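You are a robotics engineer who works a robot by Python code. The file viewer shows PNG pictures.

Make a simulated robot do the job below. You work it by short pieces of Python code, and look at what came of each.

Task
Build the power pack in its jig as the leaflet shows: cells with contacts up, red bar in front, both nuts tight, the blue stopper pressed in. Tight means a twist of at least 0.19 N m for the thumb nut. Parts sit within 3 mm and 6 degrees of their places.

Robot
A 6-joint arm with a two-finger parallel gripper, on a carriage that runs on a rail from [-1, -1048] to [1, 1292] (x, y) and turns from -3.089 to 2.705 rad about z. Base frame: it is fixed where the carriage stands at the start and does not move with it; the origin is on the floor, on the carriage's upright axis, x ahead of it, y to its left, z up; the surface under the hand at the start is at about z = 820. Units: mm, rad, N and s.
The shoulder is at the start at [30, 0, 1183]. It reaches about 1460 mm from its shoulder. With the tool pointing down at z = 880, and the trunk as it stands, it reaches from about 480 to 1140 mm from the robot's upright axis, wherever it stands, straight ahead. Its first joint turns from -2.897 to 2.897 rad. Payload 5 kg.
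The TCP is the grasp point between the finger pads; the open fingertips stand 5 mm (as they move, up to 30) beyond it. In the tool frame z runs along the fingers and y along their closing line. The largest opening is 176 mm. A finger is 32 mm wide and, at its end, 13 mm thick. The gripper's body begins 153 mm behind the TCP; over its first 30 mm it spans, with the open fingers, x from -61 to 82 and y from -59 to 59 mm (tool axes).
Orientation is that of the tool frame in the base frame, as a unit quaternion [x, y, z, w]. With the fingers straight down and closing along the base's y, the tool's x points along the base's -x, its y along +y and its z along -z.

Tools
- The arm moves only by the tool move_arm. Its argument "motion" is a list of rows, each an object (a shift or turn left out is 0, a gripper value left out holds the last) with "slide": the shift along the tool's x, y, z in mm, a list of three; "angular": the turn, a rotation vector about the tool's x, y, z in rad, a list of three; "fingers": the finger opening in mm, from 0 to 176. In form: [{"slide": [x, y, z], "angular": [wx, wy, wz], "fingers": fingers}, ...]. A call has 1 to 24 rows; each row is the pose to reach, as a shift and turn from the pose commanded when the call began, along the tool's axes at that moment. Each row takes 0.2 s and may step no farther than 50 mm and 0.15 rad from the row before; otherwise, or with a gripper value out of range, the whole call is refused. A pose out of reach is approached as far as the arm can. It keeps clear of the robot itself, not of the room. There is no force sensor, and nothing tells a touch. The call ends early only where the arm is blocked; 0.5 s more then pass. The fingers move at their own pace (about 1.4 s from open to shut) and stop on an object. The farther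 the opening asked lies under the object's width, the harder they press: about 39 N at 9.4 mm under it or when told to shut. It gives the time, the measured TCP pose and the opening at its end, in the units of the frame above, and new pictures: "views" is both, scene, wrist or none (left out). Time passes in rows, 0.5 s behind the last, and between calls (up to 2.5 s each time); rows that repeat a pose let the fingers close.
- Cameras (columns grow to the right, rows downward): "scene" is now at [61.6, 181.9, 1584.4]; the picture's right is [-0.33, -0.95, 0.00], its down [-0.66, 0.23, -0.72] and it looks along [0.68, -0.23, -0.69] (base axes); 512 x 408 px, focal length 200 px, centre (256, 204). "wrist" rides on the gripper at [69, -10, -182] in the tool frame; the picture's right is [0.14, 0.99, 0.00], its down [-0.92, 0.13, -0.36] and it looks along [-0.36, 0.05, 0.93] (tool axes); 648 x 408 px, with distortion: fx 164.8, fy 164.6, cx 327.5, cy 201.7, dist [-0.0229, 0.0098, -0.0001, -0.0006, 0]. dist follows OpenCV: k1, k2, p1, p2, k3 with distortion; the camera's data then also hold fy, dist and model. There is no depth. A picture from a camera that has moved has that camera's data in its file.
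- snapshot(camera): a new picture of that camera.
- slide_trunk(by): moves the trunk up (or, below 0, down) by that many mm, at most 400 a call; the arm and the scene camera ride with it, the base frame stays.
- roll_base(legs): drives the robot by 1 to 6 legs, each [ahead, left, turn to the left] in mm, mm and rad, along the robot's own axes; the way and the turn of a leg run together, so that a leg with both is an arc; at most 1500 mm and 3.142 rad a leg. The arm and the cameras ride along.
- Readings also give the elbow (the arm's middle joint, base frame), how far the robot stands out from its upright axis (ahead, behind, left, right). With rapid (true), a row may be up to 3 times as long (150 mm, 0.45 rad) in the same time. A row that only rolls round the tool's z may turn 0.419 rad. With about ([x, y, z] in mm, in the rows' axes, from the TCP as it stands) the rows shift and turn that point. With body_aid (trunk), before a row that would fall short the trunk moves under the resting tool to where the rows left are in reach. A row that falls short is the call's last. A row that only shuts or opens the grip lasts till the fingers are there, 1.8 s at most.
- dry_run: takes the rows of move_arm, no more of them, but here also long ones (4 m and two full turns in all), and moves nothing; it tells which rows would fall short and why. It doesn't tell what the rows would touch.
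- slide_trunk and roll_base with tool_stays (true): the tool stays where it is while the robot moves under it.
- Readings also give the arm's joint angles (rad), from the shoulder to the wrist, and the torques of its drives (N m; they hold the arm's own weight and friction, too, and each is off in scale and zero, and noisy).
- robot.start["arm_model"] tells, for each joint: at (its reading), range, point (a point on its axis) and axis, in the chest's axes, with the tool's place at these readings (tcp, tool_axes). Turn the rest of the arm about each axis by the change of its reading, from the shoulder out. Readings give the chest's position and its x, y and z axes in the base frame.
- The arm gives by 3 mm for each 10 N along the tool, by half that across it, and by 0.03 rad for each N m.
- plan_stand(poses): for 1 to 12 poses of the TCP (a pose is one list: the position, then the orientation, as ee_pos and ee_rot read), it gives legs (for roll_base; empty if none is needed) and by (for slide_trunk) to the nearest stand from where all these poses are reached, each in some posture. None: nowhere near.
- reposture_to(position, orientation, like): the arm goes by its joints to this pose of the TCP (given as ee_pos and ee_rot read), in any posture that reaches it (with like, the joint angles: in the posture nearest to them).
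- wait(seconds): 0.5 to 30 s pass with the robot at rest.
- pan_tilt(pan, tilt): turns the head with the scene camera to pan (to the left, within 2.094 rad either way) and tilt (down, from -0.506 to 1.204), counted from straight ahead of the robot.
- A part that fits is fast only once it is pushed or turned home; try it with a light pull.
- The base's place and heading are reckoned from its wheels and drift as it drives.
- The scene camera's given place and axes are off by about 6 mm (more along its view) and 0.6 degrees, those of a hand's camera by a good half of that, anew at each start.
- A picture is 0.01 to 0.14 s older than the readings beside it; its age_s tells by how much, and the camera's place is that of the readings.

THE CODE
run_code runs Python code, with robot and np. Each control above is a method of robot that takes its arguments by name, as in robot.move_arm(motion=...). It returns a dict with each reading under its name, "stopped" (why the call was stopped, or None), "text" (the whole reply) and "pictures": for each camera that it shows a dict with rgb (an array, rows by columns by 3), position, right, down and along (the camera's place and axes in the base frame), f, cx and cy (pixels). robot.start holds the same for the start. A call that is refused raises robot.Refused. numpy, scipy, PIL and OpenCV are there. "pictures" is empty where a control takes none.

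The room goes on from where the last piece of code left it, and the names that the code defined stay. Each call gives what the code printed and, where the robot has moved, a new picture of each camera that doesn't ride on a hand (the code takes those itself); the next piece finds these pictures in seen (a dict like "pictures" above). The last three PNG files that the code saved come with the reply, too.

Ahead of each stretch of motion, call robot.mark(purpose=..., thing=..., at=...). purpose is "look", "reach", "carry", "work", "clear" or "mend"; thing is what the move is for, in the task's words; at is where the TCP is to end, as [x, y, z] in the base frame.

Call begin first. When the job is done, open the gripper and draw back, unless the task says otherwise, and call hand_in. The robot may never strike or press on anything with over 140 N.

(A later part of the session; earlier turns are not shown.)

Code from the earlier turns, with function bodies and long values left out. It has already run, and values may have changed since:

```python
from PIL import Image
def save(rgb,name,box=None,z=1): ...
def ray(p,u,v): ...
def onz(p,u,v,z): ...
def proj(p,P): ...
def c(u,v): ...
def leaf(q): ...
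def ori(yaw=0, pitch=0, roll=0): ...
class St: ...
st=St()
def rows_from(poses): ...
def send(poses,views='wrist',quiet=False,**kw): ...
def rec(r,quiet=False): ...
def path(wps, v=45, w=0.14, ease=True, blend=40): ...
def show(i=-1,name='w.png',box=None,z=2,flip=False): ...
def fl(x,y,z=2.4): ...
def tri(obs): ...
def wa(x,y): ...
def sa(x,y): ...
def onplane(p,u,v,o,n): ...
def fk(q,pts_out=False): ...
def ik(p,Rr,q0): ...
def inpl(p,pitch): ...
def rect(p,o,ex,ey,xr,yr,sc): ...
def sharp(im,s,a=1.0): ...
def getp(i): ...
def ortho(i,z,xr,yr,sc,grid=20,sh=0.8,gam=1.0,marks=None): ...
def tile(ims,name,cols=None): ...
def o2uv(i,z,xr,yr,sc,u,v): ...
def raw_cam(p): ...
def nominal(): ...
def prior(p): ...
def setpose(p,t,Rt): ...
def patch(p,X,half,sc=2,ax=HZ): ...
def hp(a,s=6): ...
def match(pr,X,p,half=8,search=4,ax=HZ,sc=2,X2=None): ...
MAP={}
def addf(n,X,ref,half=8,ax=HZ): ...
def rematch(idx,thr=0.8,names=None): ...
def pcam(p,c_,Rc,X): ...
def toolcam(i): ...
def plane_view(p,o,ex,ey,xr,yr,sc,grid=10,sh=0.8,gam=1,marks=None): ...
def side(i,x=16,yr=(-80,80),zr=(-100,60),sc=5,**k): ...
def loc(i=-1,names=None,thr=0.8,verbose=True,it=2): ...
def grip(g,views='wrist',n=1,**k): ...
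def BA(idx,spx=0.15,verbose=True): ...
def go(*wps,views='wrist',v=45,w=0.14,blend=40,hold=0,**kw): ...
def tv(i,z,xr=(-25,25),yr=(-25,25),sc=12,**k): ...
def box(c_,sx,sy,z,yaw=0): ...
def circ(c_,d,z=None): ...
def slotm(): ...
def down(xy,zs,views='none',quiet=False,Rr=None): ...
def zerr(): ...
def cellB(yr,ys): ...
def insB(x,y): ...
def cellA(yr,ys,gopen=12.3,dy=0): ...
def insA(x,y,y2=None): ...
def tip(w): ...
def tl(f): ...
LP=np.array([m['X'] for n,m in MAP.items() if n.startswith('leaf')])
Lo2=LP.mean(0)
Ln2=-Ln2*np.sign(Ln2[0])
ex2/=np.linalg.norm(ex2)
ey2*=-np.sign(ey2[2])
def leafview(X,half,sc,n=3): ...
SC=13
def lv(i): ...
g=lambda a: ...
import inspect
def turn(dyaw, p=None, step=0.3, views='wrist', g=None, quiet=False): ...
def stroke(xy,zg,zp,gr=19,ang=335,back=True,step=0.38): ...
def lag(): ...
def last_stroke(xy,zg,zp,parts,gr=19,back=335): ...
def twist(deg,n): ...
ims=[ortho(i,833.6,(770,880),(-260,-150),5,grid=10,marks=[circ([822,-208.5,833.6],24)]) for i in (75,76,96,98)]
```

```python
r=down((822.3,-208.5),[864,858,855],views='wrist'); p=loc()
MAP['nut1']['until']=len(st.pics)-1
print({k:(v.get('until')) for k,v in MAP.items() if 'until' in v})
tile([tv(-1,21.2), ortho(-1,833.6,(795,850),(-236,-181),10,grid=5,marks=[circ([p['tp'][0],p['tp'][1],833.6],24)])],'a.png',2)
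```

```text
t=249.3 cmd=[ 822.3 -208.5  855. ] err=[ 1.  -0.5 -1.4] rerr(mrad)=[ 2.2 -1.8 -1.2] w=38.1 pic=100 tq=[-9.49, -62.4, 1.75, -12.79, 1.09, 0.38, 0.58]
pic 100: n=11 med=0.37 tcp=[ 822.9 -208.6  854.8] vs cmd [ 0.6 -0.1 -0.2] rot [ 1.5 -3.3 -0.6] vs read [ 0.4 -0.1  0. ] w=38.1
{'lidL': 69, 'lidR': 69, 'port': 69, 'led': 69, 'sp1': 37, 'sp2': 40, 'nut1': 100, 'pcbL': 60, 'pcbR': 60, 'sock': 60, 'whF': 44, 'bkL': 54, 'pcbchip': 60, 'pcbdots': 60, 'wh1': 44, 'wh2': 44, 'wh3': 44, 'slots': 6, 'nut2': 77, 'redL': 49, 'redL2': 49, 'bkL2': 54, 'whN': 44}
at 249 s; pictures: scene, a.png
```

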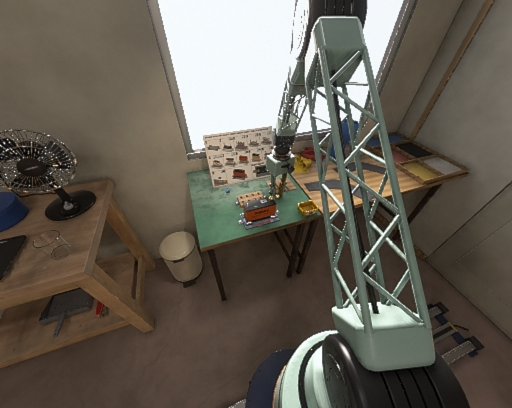

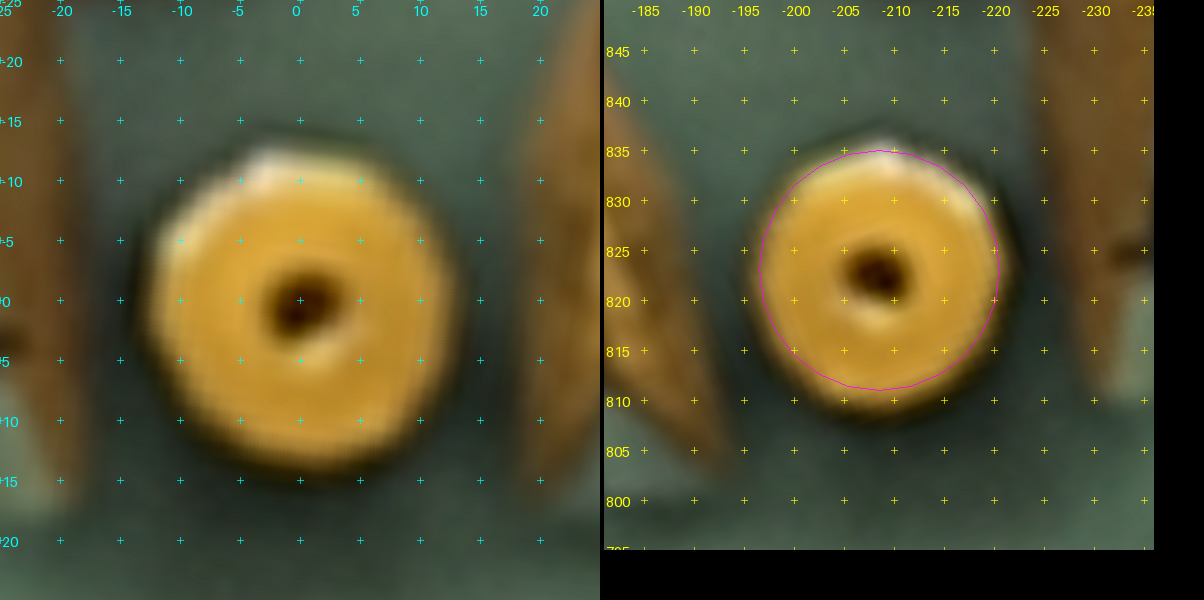

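```python
r=grip(17); p=loc(); ig=len(st.pics)-1
rod=lambda c:[np.array([[c[0],c[1],920.4],[c[0],c[1],936.5]]),circ([c[0],c[1],936.5],6)]
ims=[ortho(i,936.5,(700,737),(-26,14),12,grid=5,marks=rod((718.3,-3.9))) for i in (78,88,93,95,96,97,98,99)]
tile(ims+[tv(ig,21.2,xr=(-18,18),yr=(-20,20))],'a.png',3)
```

```text
t=250.0 cmd=[ 822.3 -208.5  855. ] err=[ 0.9 -0.5 -1.4] rerr(mrad)=[ 2.2 -1.8 -1.2] w=23.8 pic=101 tq=[-8.77, -61.2, 1.41, -11.8, 1.2, 0.01, 0.62]
pic 101: n=10 med=0.35 tcp=[ 822.9 -208.5  854.7] vs cmd [ 0.6 -0.  -0.3] rot [ 1.5 -3.3 -0.5] vs read [ 0.4 -0.1 -0.1] w=23.8
at 250 s; pictures: scene, a.png
```

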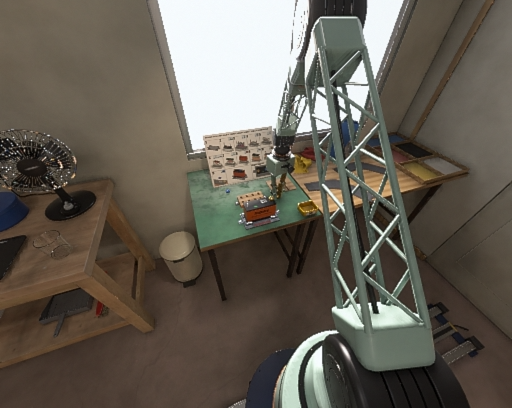

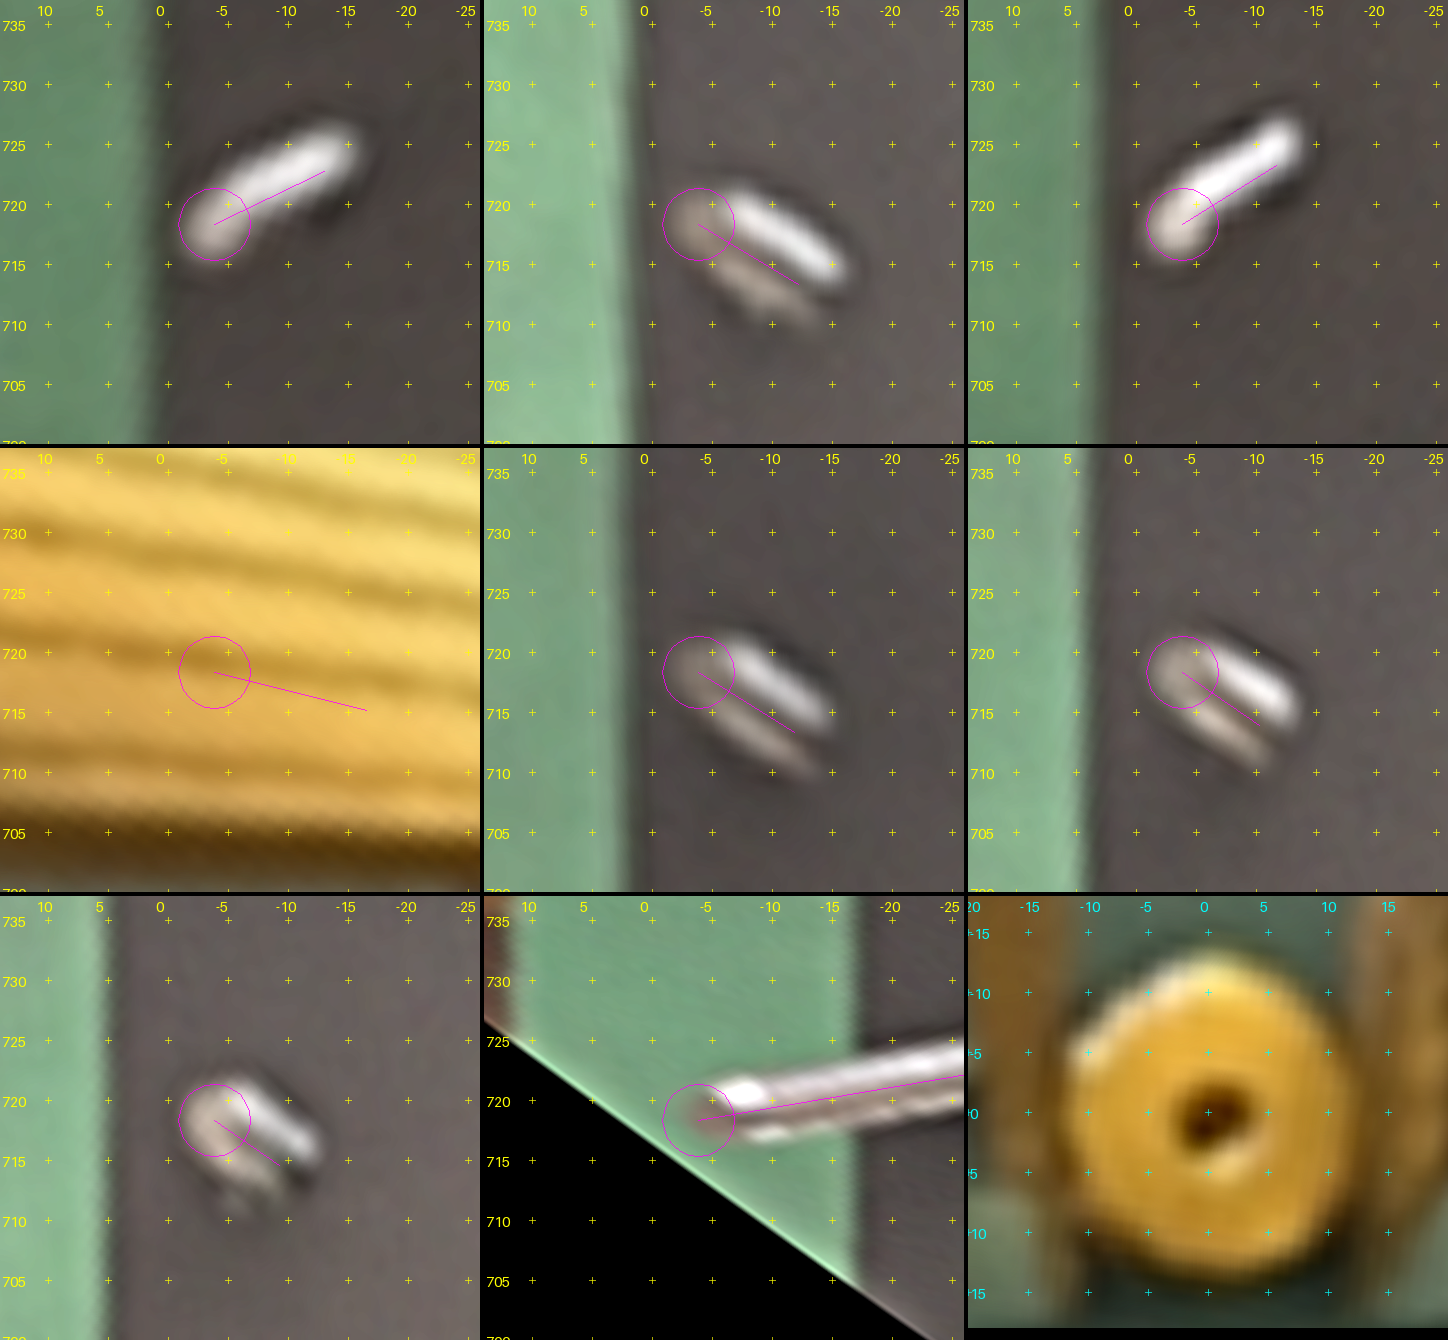

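```python
robot.mark(purpose='carry',thing='thumb nut',at=[718.6,-4.0,960])
r=go(((822.3,-208.5,900),ori(20),None),((800,-160,992),ori(62),None),((722,-12,992),ori(160),None),((718.6,-4.6,985),ori(167),None),((718.6,-4.6,974.5),ori(167),None),v=30,blend=25)
st.yaw=167.0
p=loc(); print(r['joint angles'])
tile([tv(-1,21.2),ortho(-1,p['tp'][2]-21.2,(690,750),(-34,26),10,grid=5,marks=[circ([718.5,-4.0,p['tp'][2]-21.2],24)])],'a.png',2)
```

```text
t=254.9 cmd=[718.6  -4.6 974.5] err=[-0.5 -1.6  0.5] rerr(mrad)=[ 4.2  1.5 -3.7] w=23.8 pic=102 tq=[-9.73, -49.44, 1.36, -12.39, 1.18, 0.22, 0.58]
pic 102: n=10 med=0.22 tcp=[718.3  -4.6 974.6] vs cmd [-0.3  0.   0.1] rot [ 4.2  1.  -3.9] vs read [0.3 0.3 0.2] w=23.8
[0.009, 0.613, 0.0, 1.995, 0.007, 0.538, -2.925]
at 255 s; pictures: scene, a.png
```

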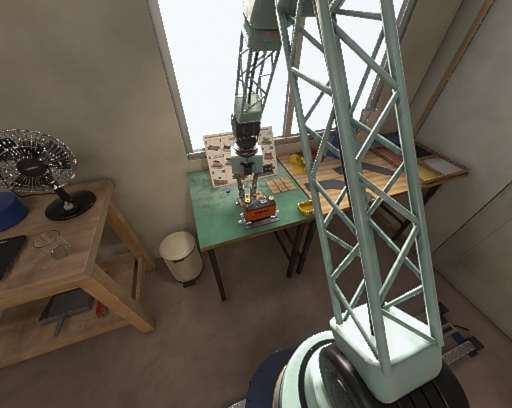

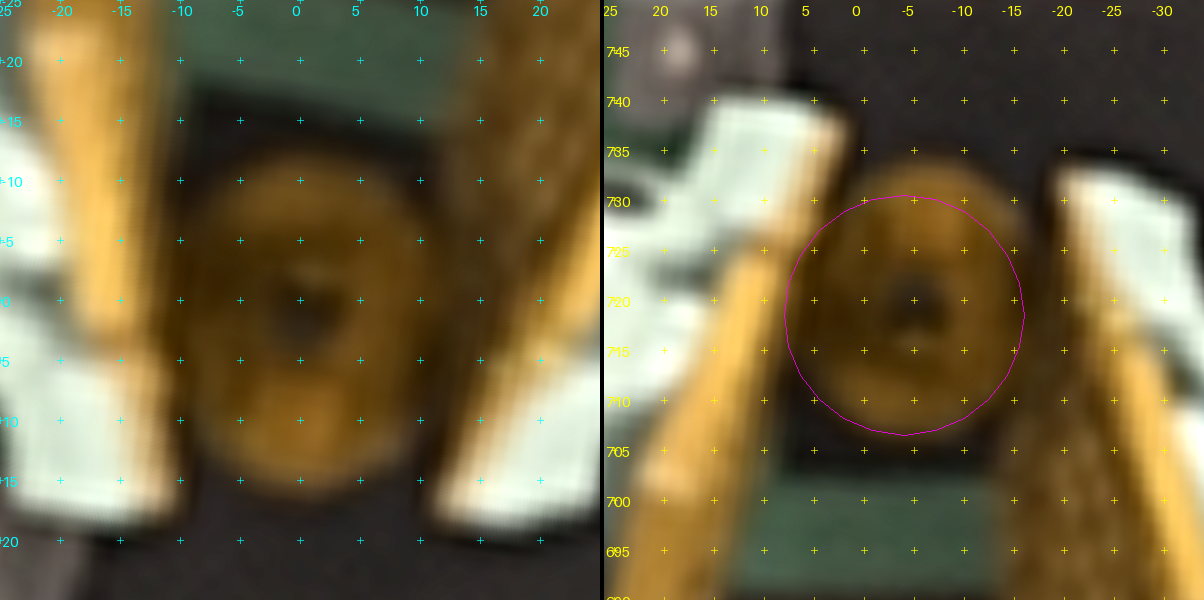

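```python
r=down((718.4,-3.9),[972.5,970.5,968.5,966.5],views='wrist'); p=loc()
if p['tp'][2]-st.p[2]<1.2:
    r=down((718.3,-3.9),[964,961.5,959.5,958.5],views='wrist'); p=loc()
tile([tv(-1,21.2),ortho(-1,p['tp'][2]-21.2,(690,750),(-34,26),10,grid=5,marks=[circ([718.5,-4.0,p['tp'][2]-21.2],24)])],'a.png',2)
```

```text
t=256.0 cmd=[718.4  -3.9 966.5] err=[-0.9 -0.2 -0.9] rerr(mrad)=[ 2.2  1.8 -3.7] w=23.8 pic=103 tq=[-9.48, -48.8, 1.46, -11.12, 1.14, 0.14, 0.65]
pic 103: n=10 med=0.25 tcp=[718.6  -3.2 966.7] vs cmd [0.2 0.7 0.2] rot [ 2.8  1.1 -5.2] vs read [0.4 0.1 0.5] w=23.8
t=257.0 cmd=[718.3  -3.9 958.5] err=[-1.3  1.   0.7] rerr(mrad)=[ 2.2  1.8 -3.7] w=23.8 pic=104 tq=[-9.47, -48.15, 1.73, -10.53, 1.15, -0.09, 0.54]
pic 104: n=10 med=0.22 tcp=[718.1  -2.4 959.8] vs cmd [-0.2  1.5  1.3] rot [ 2.6  1.9 -4.5] vs read [0.3 0.2 0.3] w=23.8
at 257 s; pictures: scene, a.png
```

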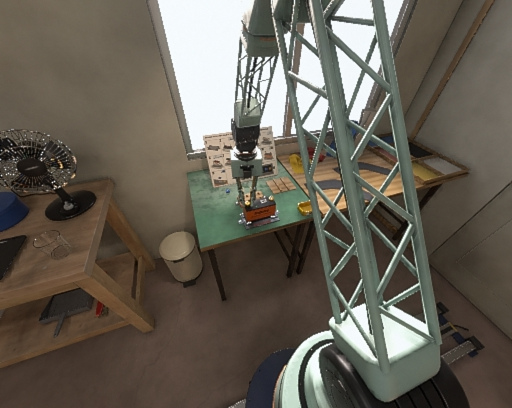

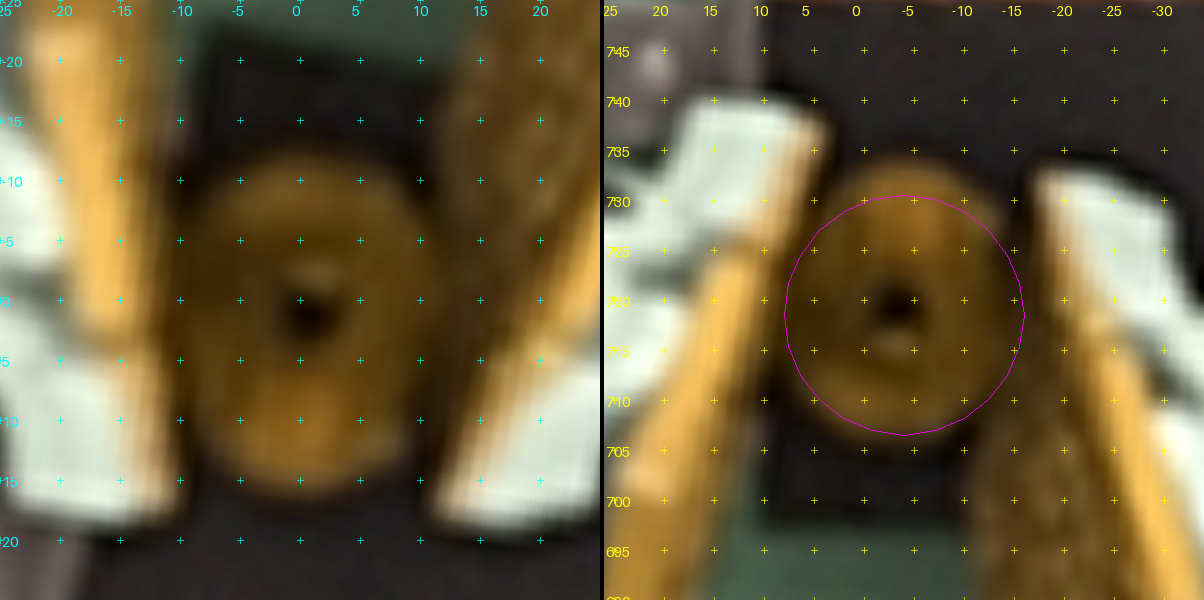

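```python
robot.mark(purpose='work',thing='thumb nut',at=[718.3,-3.9,957.3])
r=turn(-335,p=(718.3,-3.9,957.5),step=0.38); p=loc(); print('lag',lag(),r['joint angles'])
r=stroke((718.3,-3.9),959.3,957.5); print('lag',lag())
n=len(st.pics)
tile([tv(i,21.2,gam=.7) for i in (n-4,n-3,n-2,n-1)],'a.png',2)
```

```text
t=261.4 cmd=[718.3  -3.9 957.5] err=[-0.2  0.   0.4] rerr(mrad)=[-2.6  5.8 -7.1] w=23.8 pic=105 tq=[-8.47, -48.59, 1.31, -10.77, 1.11, -0.77, 0.34]
pic 105: n=10 med=0.36 tcp=[718.6  -2.5 958.2] vs cmd [0.3 1.4 0.7] rot [-1.7  5.2 -4.8] vs read [ 0.1  1.1 -0. ] w=23.8
lag -7.1174061195460965 [0.005, 0.634, 0.0, 1.998, -0.003, 0.515, 2.934]
t=267.1 cmd=[718.3  -3.9 959.3] err=[ 0.7 -0.7  0.1] rerr(mrad)=[ 2.  -0.2 -1.7] w=24.7 pic=106 tq=[-8.88, -49.08, 1.24, -10.72, 1.13, 0.15, 0.55]
pic 106: n=10 med=0.23 tcp=[718.8  -3.1 959.6] vs cmd [0.5 0.8 0.3] rot [ 2.   1.3 -2.5] vs read [-0.7  0.2  0.1] w=24.7
t=271.5 cmd=[718.3  -3.9 957.5] err=[0.  0.7 0.4] rerr(mrad)=[-0.2  2.  -7.1] w=24.7 pic=107 tq=[-9.07, -48.42, 3.11, -10.14, 1.21, 0.29, 0.43]
pic 107: n=10 med=0.30 tcp=[718.3  -2.8 958.1] vs cmd [0.  1.1 0.6] rot [-1.2  1.  -7.6] vs read [0.1 0.1 0.2] w=24.7
[0.005, 0.632, 0.0, 2.002, -0.003, 0.508, 2.937] dz -1.5494396001820405
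lag -7.117427466906283
at 272 s; pictures: scene, a.png
```

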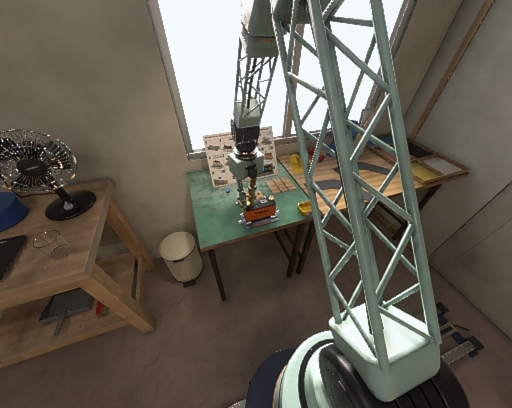

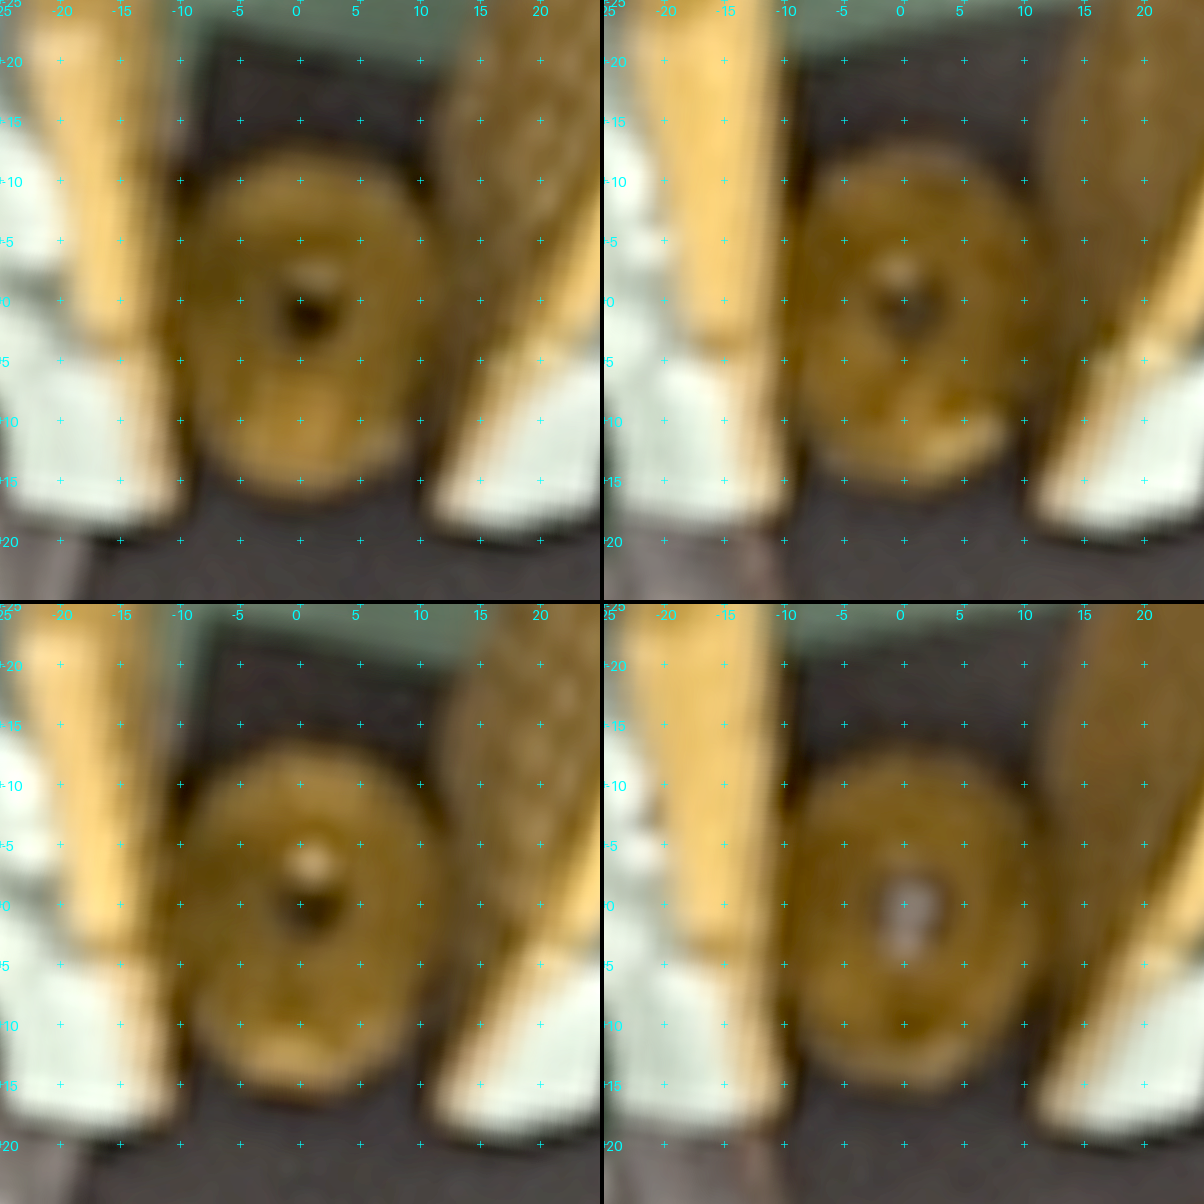

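```python
def last_stroke(xy,zg,zp,parts,gr=19,back=335):
    P=np.array([xy[0],xy[1],zg])
    if back:
        grip(33,views='none',quiet=True)
        turn(+back,p=P,step=0.41,views='none',quiet=True)
        grip(gr,views='wrist'); loc()
    w0=st.r['width']
    for a in parts:
        r=turn(-a,p=(xy[0],xy[1],zp),step=0.33); p=loc()
        print('   lag',round(lag(),1),'tq7',r['joint torques'][6],'q7',r['joint angles'][6],'w',r['width'])
        if lag()>4.5 or abs(r['width']-w0)>0.25: return True
    return False
n0=len(st.pics)
print(last_stroke((718.3,-3.8),958.8,957.3,[165,105,65]))
tile([tv(i,21.2,gam=.7) for i in range(n0,len(st.pics))],'a.png',2)
```

```text
t=277.6 cmd=[718.3  -3.8 958.8] err=[-0.1 -0.9 -0.4] rerr(mrad)=[0.5 4.  4.5] w=24.9 pic=108 tq=[-8.86, -50.89, 1.78, -11.15, 1.23, 0.2, 0.57]
pic 108: n=10 med=0.22 tcp=[718.5  -3.2 959. ] vs cmd [0.2 0.6 0.2] rot [1.5 4.3 3.4] vs read [-0.3  0.4  0. ] w=24.9
t=280.0 cmd=[718.3  -3.8 957.3] err=[ 0.2 -0.8  0.8] rerr(mrad)=[ 0.1 -4.  -0.9] w=24.9 pic=109 tq=[-9.13, -47.85, 1.36, -10.32, 1.31, -0.12, 0.23]
pic 109: n=12 med=0.26 tcp=[718.   -4.3 958.3] vs cmd [-0.3 -0.5  1. ] rot [ 1.1 -3.8 -2.8] vs read [ 0.3  0.3 -0.4] w=24.9
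   lag -0.9 tq7 0.23 q7 -0.04 w 24.9
t=281.8 cmd=[718.3  -3.8 957.3] err=[-0.1 -0.6  0.5] rerr(mrad)=[-2.8  0.3 -1.3] w=24.9 pic=110 tq=[-10.08, -49.42, 1.42, -10.17, 1.2, -0.08, 0.69]
pic 110: n=13 med=0.21 tcp=[717.8  -2.8 958.2] vs cmd [-0.5  1.   0.9] rot [-2.3 -2.2 -1.6] vs read [-0.4  0.7  0.3] w=24.9
   lag -1.3 tq7 0.69 q7 1.798 w 24.9
t=283.1 cmd=[718.3  -3.8 957.3] err=[-0.3 -0.3  0.3] rerr(mrad)=[-4.2  1.6  1. ] w=24.9 pic=111 tq=[-8.64, -49.37, 1.2, -11.24, 1.18, 0.17, 0.42]
pic 111: n=9 med=0.33 tcp=[718.4  -2.5 957.6] vs cmd [0.1 1.3 0.3] rot [-3.7  0.8  2.1] vs read [0.3 0.4 0.1] w=24.9
   lag 1.0 tq7 0.42 q7 2.93 w 24.9
False
at 283 s; pictures: scene, a.png
```

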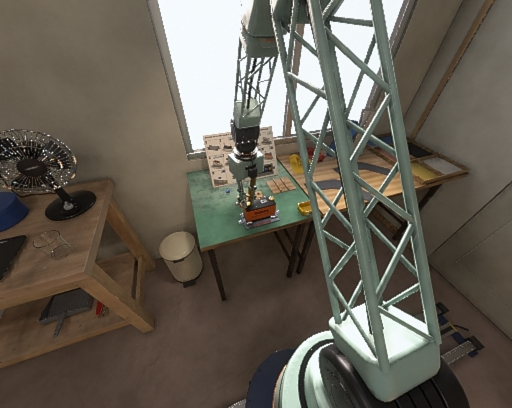

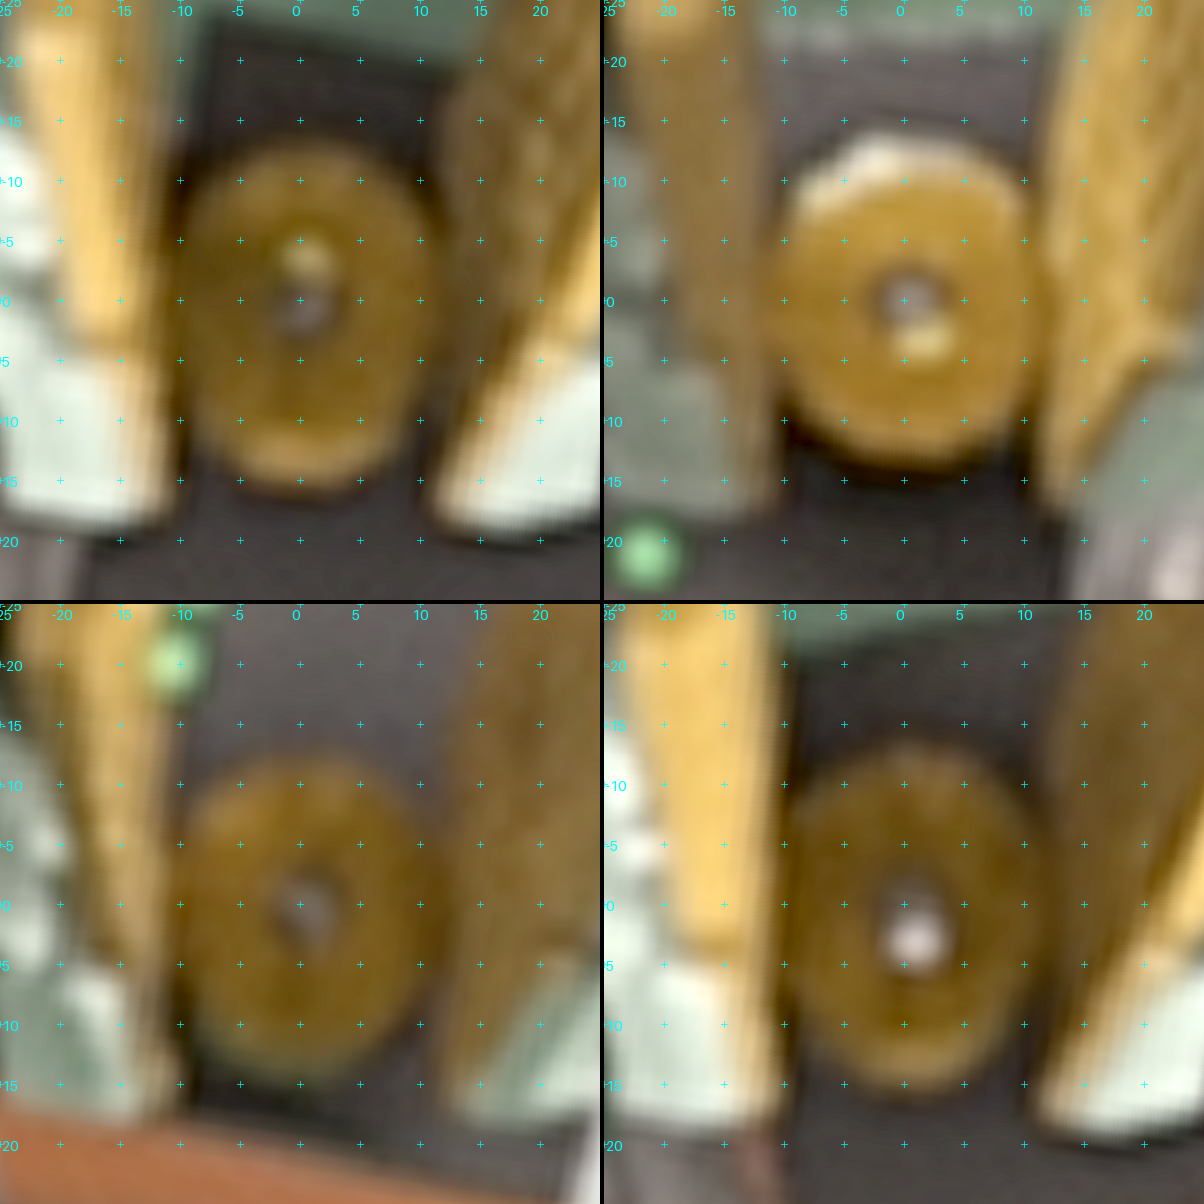

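```python
n0=len(st.pics)
print(last_stroke((718.3,-3.8),958.5,957.3,[100,80,80,75]))
tile([tv(i,21.2,gam=.7,sc=10) for i in range(n0,len(st.pics))],'a.png',3)
```

```text
t=288.9 cmd=[718.3  -3.8 958.5] err=[-0.6  0.  -0.2] rerr(mrad)=[0.5 4.  2.5] w=24.3 pic=112 tq=[-9.01, -49.69, 1.19, -10.56, 1.29, 0.23, 0.56]
pic 112: n=10 med=0.15 tcp=[718.5  -2.7 958.7] vs cmd [0.2 1.1 0.2] rot [1.  3.7 2. ] vs read [-0.5  0.5 -0.2] w=24.3
t=290.6 cmd=[718.3  -3.8 957.3] err=[-0.2  0.   0.6] rerr(mrad)=[ 2.8 -0.6 -1.7] w=24.3 pic=113 tq=[-8.56, -48.76, 1.77, -9.84, 1.11, 0.15, 0.38]
pic 113: n=22 med=0.17 tcp=[718.6  -3.8 957.7] vs cmd [0.3 0.  0.4] rot [ 3.5 -2.8  0.1] vs read [ 0.2  0.2 -0.4] w=24.3
   lag -1.7 tq7 0.38 q7 -1.182 w 24.3
t=292.1 cmd=[718.3  -3.8 957.3] err=[-0.1 -0.6  0.1] rerr(mrad)=[-4.2 -1.5 -1.7] w=24.3 pic=114 tq=[-9.22, -49.07, 1.48, -10.87, 1.36, 0.25, 0.42]
pic 114: n=11 med=0.33 tcp=[718.1  -3.6 957.4] vs cmd [-0.2  0.2  0.1] rot [-3.2 -2.3 -3.9] vs read [ 0.3  0.7 -0. ] w=24.3
   lag -1.7 tq7 0.42 q7 0.23 w 24.3
t=293.7 cmd=[718.3  -3.8 957.3] err=[-0.3 -0.8 -0.1] rerr(mrad)=[ 7.  -1.6 -7. ] w=24.3 pic=115 tq=[-12.57, -50.72, 2.53, -11.25, 0.59, 0.03, 1.01]
pic 115: n=12 med=0.26 tcp=[717.7  -3.2 957.2] vs cmd [-0.6  0.6 -0.1] rot [ 6.5 -1.9 -4.9] vs read [-0.8  0.4 -0.1] w=24.3
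   lag -7.0 tq7 1.01 q7 1.606 w 24.3
t=295.3 cmd=[718.3  -3.8 957.3] err=[-0.6 -0.3 -0.3] rerr(mrad)=[ 2.   0.2 -1.2] w=24.3 pic=116 tq=[-9.62, -50.16, 2.47, -10.71, 1.09, 0.17, 0.34]
pic 116: n=10 med=0.22 tcp=[718.4  -2.3 957.3] vs cmd [ 0.1  1.5 -0. ] rot [ 1.4  1.2 -1.4] vs read [ 0.1  0.5 -0. ] w=24.3
   lag -1.2 tq7 0.34 q7 2.925 w 24.3
False
at 295 s; pictures: scene, a.png
```

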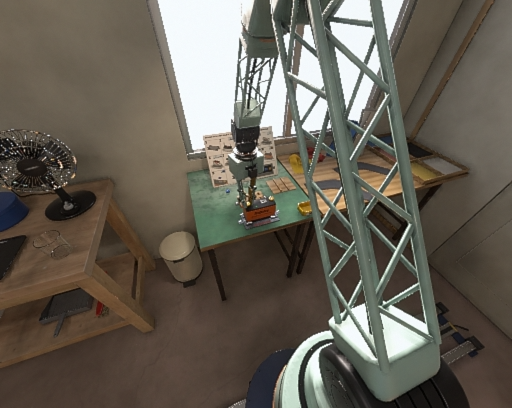

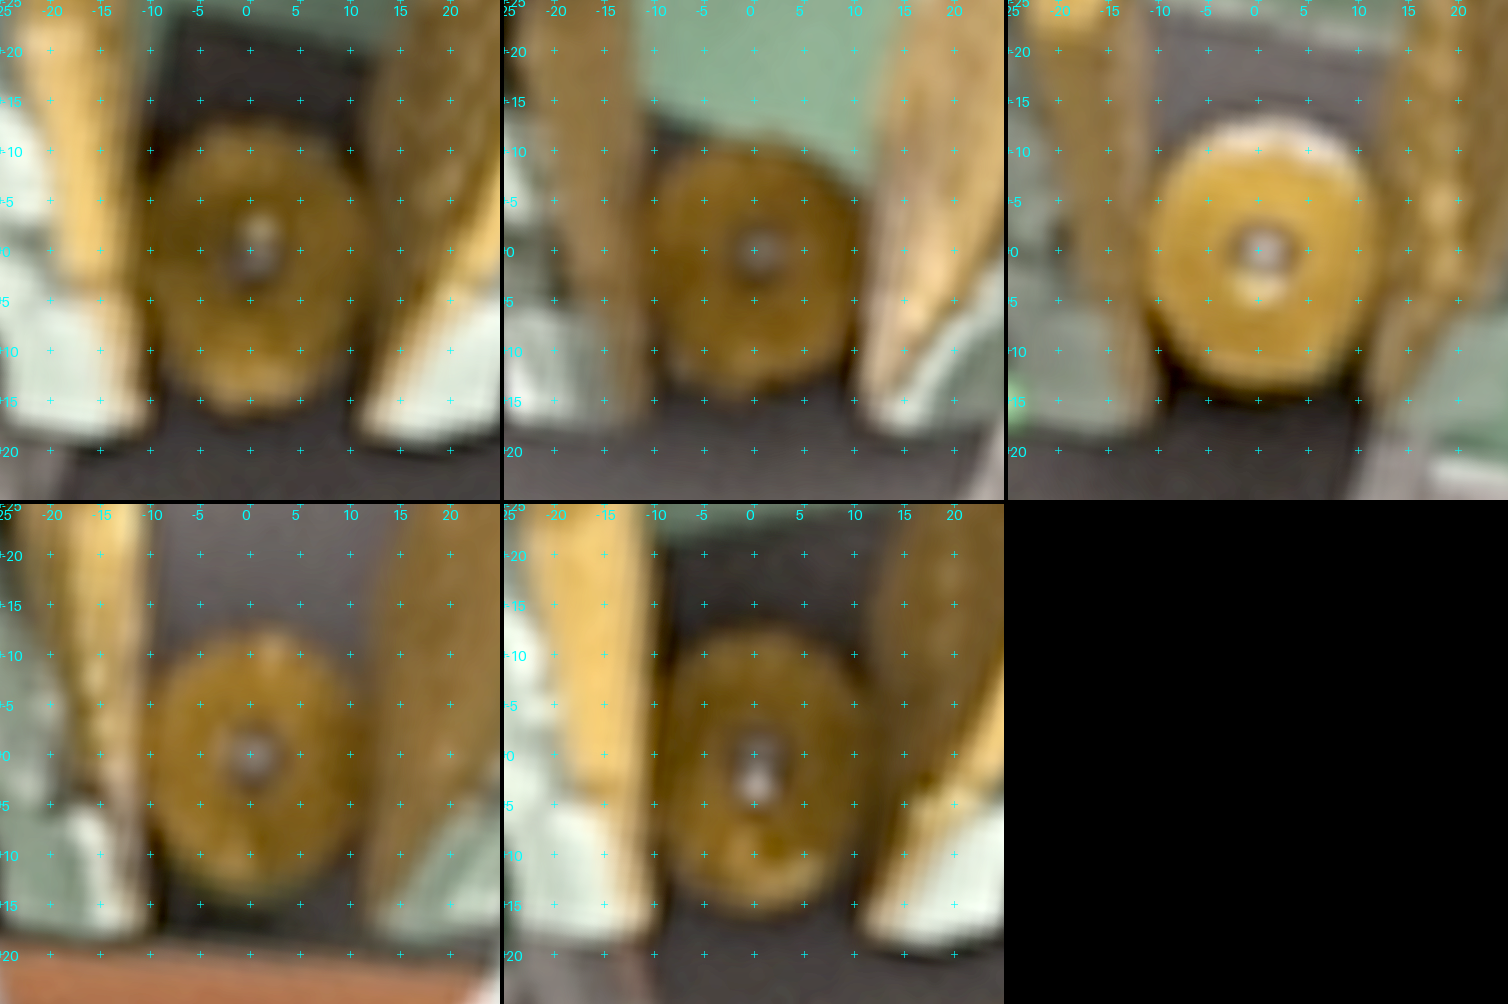

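```python
n0=len(st.pics)
print(last_stroke((718.3,-3.6),958.3,957.3,[110,50,50,50,50],gr=18))
tile([tv(i,21.2,gam=.7,sc=10) for i in range(n0,len(st.pics))],'a.png',3)
```

```text
t=301.1 cmd=[718.3  -3.6 958.3] err=[ 0.2 -0.5 -1. ] rerr(mrad)=[ 0.2  2.  -3.7] w=24.8 pic=117 tq=[-8.94, -49.97, 1.93, -10.38, 1.28, 0.11, 0.65]
pic 117: n=10 med=0.22 tcp=[719.4  -2.5 957.7] vs cmd [ 1.1  1.1 -0.6] rot [ 0.7  2.2 -3. ] vs read [ 0.2 -0.2 -0.1] w=24.8
t=303.0 cmd=[718.3  -3.6 957.3] err=[-0.4 -0.9 -0.3] rerr(mrad)=[0. 0. 4.] w=24.2 pic=118 tq=[-9.47, -50.14, 1.65, -10.66, 1.18, 0.07, 0.4]
pic 118: n=21 med=0.22 tcp=[718.4  -4.  956.9] vs cmd [ 0.1 -0.4 -0.4] rot [ 0.8 -1.4  3.5] vs read [-0.3  0.2  0. ] w=24.2
   lag 4.0 tq7 0.4 q7 -1.007 w 24.2
True
at 303 s; pictures: scene, a.png
```

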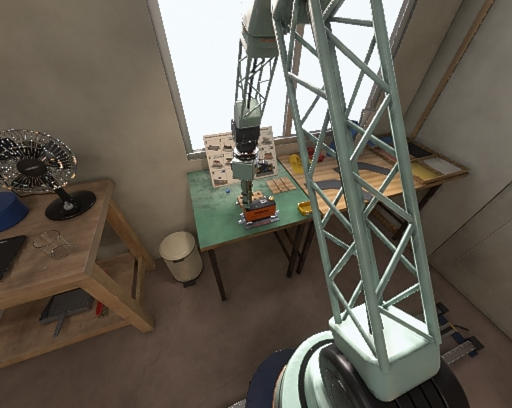

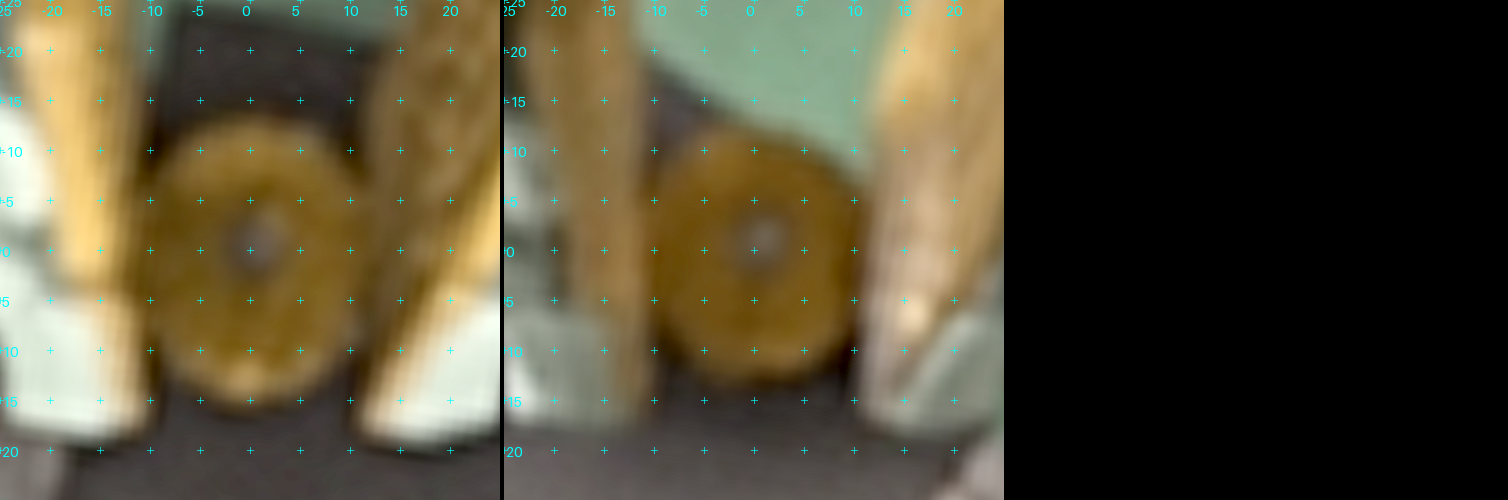

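```python
r=grip(13,views='none')
for k in range(5):
    r=twist(20,4)
    if lag()>12 and r['joint torques'][6]>0.8: break
```

```text
t=303.5 cmd=[718.3  -3.6 957.3] err=[-0.5 -0.9 -0.3] rerr(mrad)=[0. 0. 4.] w=24.2 pic=None tq=[-8.64, -50.47, 1.13, -11.28, 1.15, 0.05, 0.6]
t=304.7 cmd=[718.3  -3.6 957.3] err=[-0.5 -0.8 -0.4] rerr(mrad)=[1.9 0.6 9.7] w=23.6 pic=119 tq=[-9.01, -49.84, 1.43, -10.82, 1.37, 0.33, 0.78]
pic 119: n=15 med=0.17 tcp=[718.2  -4.3 956.7] vs cmd [-0.1 -0.7 -0.6] rot [ 1.4 -2.9  8.5] vs read [ 0.4 -0.3  0.3] w=23.6
   lag 9.7 tq7 0.78 q7 -0.661 w 23.6
t=305.8 cmd=[718.3  -3.6 957.3] err=[-0.2 -0.3 -0.4] rerr(mrad)=[-5.9 -0.9 14.5] w=24.1 pic=120 tq=[-9.95, -49.47, 1.45, -12.16, 2.26, 0.13, 0.85]
pic 120: n=10 med=0.33 tcp=[718.2  -3.5 957.3] vs cmd [-0.1  0.1  0. ] rot [-4.7 -1.  15.2] vs read [-0.1  0.2 -0.3] w=24.1
   lag 14.5 tq7 0.85 q7 -0.307 w 24.1
at 306 s; pictures: scene
```

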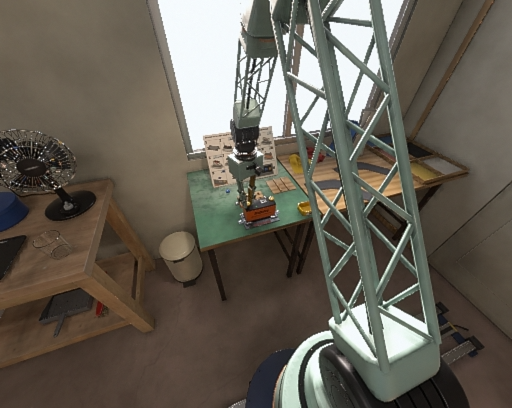

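```python
r=twist(9,3)
# stopper in earlier pictures
cands=[i for i,p in enumerate(st.pics) if 'tp' in p]
S=np.array([963,44,834.])
best=[]
for i in cands:
    p=st.pics[i]; uv=proj(p,S[None])[0]; d=np.linalg.norm(np.array(p['position'])-S)
    if 5<uv[0]<643 and 5<uv[1]<403 and (S-np.array(p['position']))@np.array(p['along'])>0:
        u2=proj(p,(S+[0,10,0])[None])[0]; u3=proj(p,(S+[10,0,0])[None])[0]
        best.append((round(np.sqrt(abs(np.cross(u2-uv,u3-uv)))/10,2),i,round(d)))
best.sort(reverse=True); print(best[:20])
tile([ortho(i,832,(935,995),(15,75),7,grid=10) for _,i,_ in best[:12]],'a.png',4)
```

```text
t=306.7 cmd=[718.3  -3.6 957.3] err=[ 0.1 -0.4 -0.4] rerr(mrad)=[ 0.3 -4.  12.5] w=24.7 pic=121 tq=[-8.19, -50.26, 2.31, -10.81, 1.29, 0.28, 1.0]
pic 121: n=12 med=0.21 tcp=[718.6  -3.8 956.7] vs cmd [ 0.3 -0.2 -0.6] rot [ 0.4 -3.1 13. ] vs read [ 0.1 -0.1 -0.5] w=24.7
   lag 12.5 tq7 1.0 q7 -0.157 w 24.7
[(np.float64(1.28), 6, 323), (np.float64(1.02), 69, 240), (np.float64(0.91), 76, 440), (np.float64(0.87), 117, 357), (np.float64(0.87), 112, 358), (np.float64(0.87), 108, 358), (np.float64(0.86), 106, 359), (np.float64(0.86), 104, 359), (np.float64(0.83), 103, 365), (np.float64(0.82), 68, 275), (np.float64(0.82), 65, 243), (np.float64(0.82), 64, 244), (np.float64(0.81), 37, 301), (np.float64(0.8), 102, 373), (np.float64(0.79), 86, 399), (np.float64(0.78), 94, 401), (np.float64(0.78), 92, 400), (np.float64(0.78), 90, 400), (np.float64(0.77), 87, 402), (np.float64(0.77), 82, 402)]
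at 307 s; pictures: scene, a.png
```

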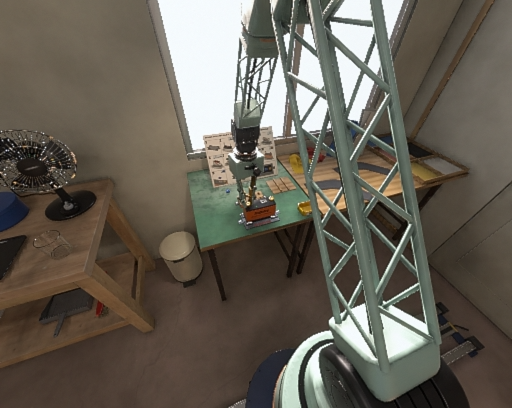

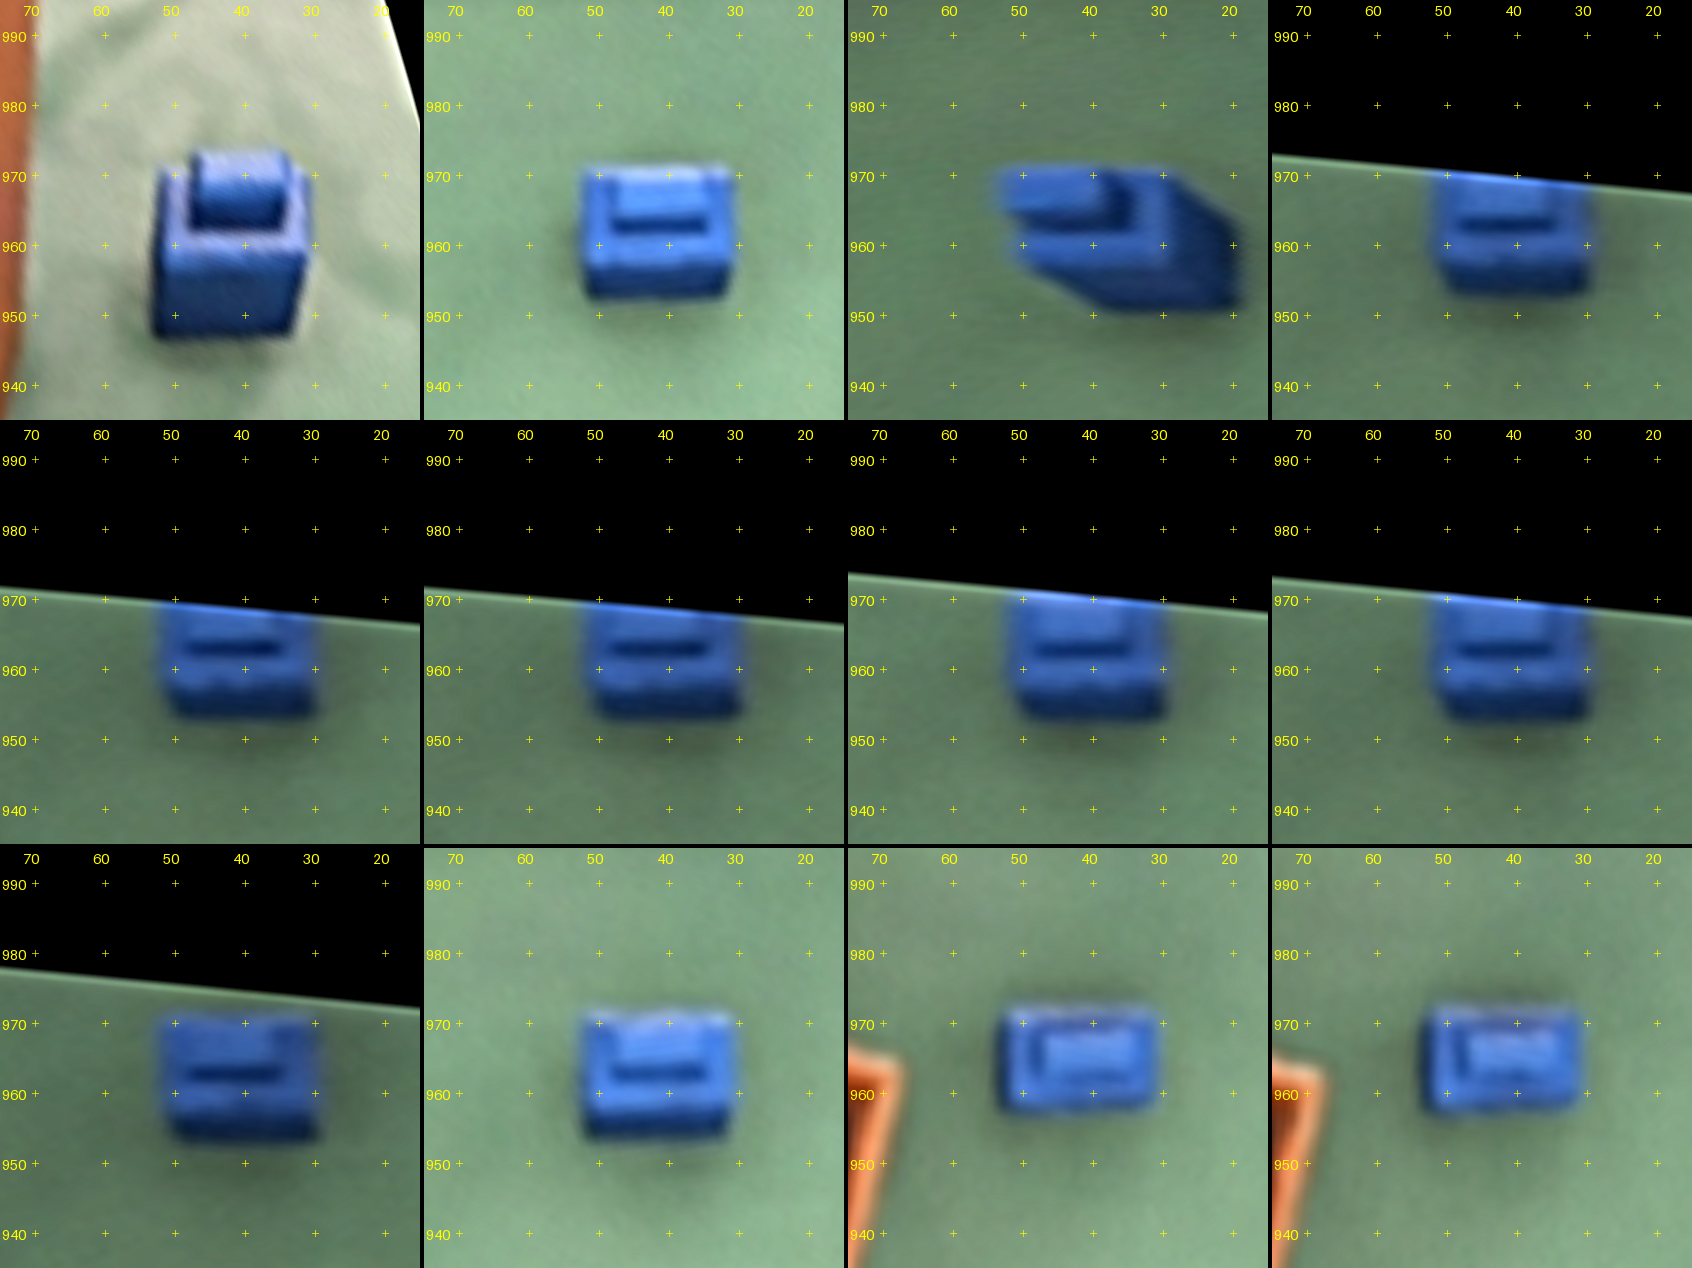

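```python
import os,glob
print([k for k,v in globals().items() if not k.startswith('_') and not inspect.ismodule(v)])
print(sorted(glob.glob('*.png'),key=os.path.getmtime))
```

```text
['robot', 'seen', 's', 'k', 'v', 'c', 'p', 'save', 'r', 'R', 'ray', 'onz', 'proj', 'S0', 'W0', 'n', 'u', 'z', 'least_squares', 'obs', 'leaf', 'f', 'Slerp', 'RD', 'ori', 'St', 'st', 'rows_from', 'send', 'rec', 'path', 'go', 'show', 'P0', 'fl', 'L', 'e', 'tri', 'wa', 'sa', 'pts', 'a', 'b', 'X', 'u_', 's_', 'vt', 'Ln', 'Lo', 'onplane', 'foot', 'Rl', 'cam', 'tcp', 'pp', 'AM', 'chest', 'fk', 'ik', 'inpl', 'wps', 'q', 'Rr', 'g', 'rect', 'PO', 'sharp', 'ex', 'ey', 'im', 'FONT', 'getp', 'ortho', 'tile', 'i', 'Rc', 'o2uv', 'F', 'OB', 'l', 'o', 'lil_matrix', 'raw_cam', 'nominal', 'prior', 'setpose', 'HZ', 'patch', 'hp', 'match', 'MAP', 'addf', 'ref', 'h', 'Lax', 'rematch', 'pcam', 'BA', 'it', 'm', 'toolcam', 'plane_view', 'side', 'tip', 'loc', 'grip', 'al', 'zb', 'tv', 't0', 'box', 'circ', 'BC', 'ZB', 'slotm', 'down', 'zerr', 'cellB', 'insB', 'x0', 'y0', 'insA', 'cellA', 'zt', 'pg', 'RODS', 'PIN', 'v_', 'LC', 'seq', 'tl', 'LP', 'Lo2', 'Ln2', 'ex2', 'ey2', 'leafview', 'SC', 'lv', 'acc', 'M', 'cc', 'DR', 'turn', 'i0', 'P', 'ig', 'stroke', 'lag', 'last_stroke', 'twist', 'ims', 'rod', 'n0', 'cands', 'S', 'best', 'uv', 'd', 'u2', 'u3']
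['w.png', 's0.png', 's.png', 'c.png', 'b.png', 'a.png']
at 307 s; pictures: none, as the robot has not moved
```

```python
print(LP, Lo2, Ln2, ex2, ey2, SC)
Image.open('c.png').save('c2.png'); Image.open('b.png').save('b2.png')
```

```text
[[1112.1  105.8  975.7]
 [1109.3  -58.1  973.5]
 [1107.6 -224.2  973.4]
 [1106.8 -283.   973.7]
 [1068.6   37.4  901. ]
 [1047.5 -220.9  872. ]
 [1091.6  -93.7  945.8]
 [1057.5  -72.1  882.6]
 [1057.5 -177.7  887.7]
 [1094.1  -11.7  946.5]
 [1094.9   74.1  946.5]
 [1092.8 -176.4  946.6]
 [1050.8   53.4  870.2]
 [1071.    95.3  904.7]
 [1047.6 -252.4  872.4]] [1080.6  -80.3  924.8] [-0.9  0.   0.5] [-0. -1.  0.] [-0.5  0.  -0.9] 13
at 307 s; pictures: c2.png, b2.png
```

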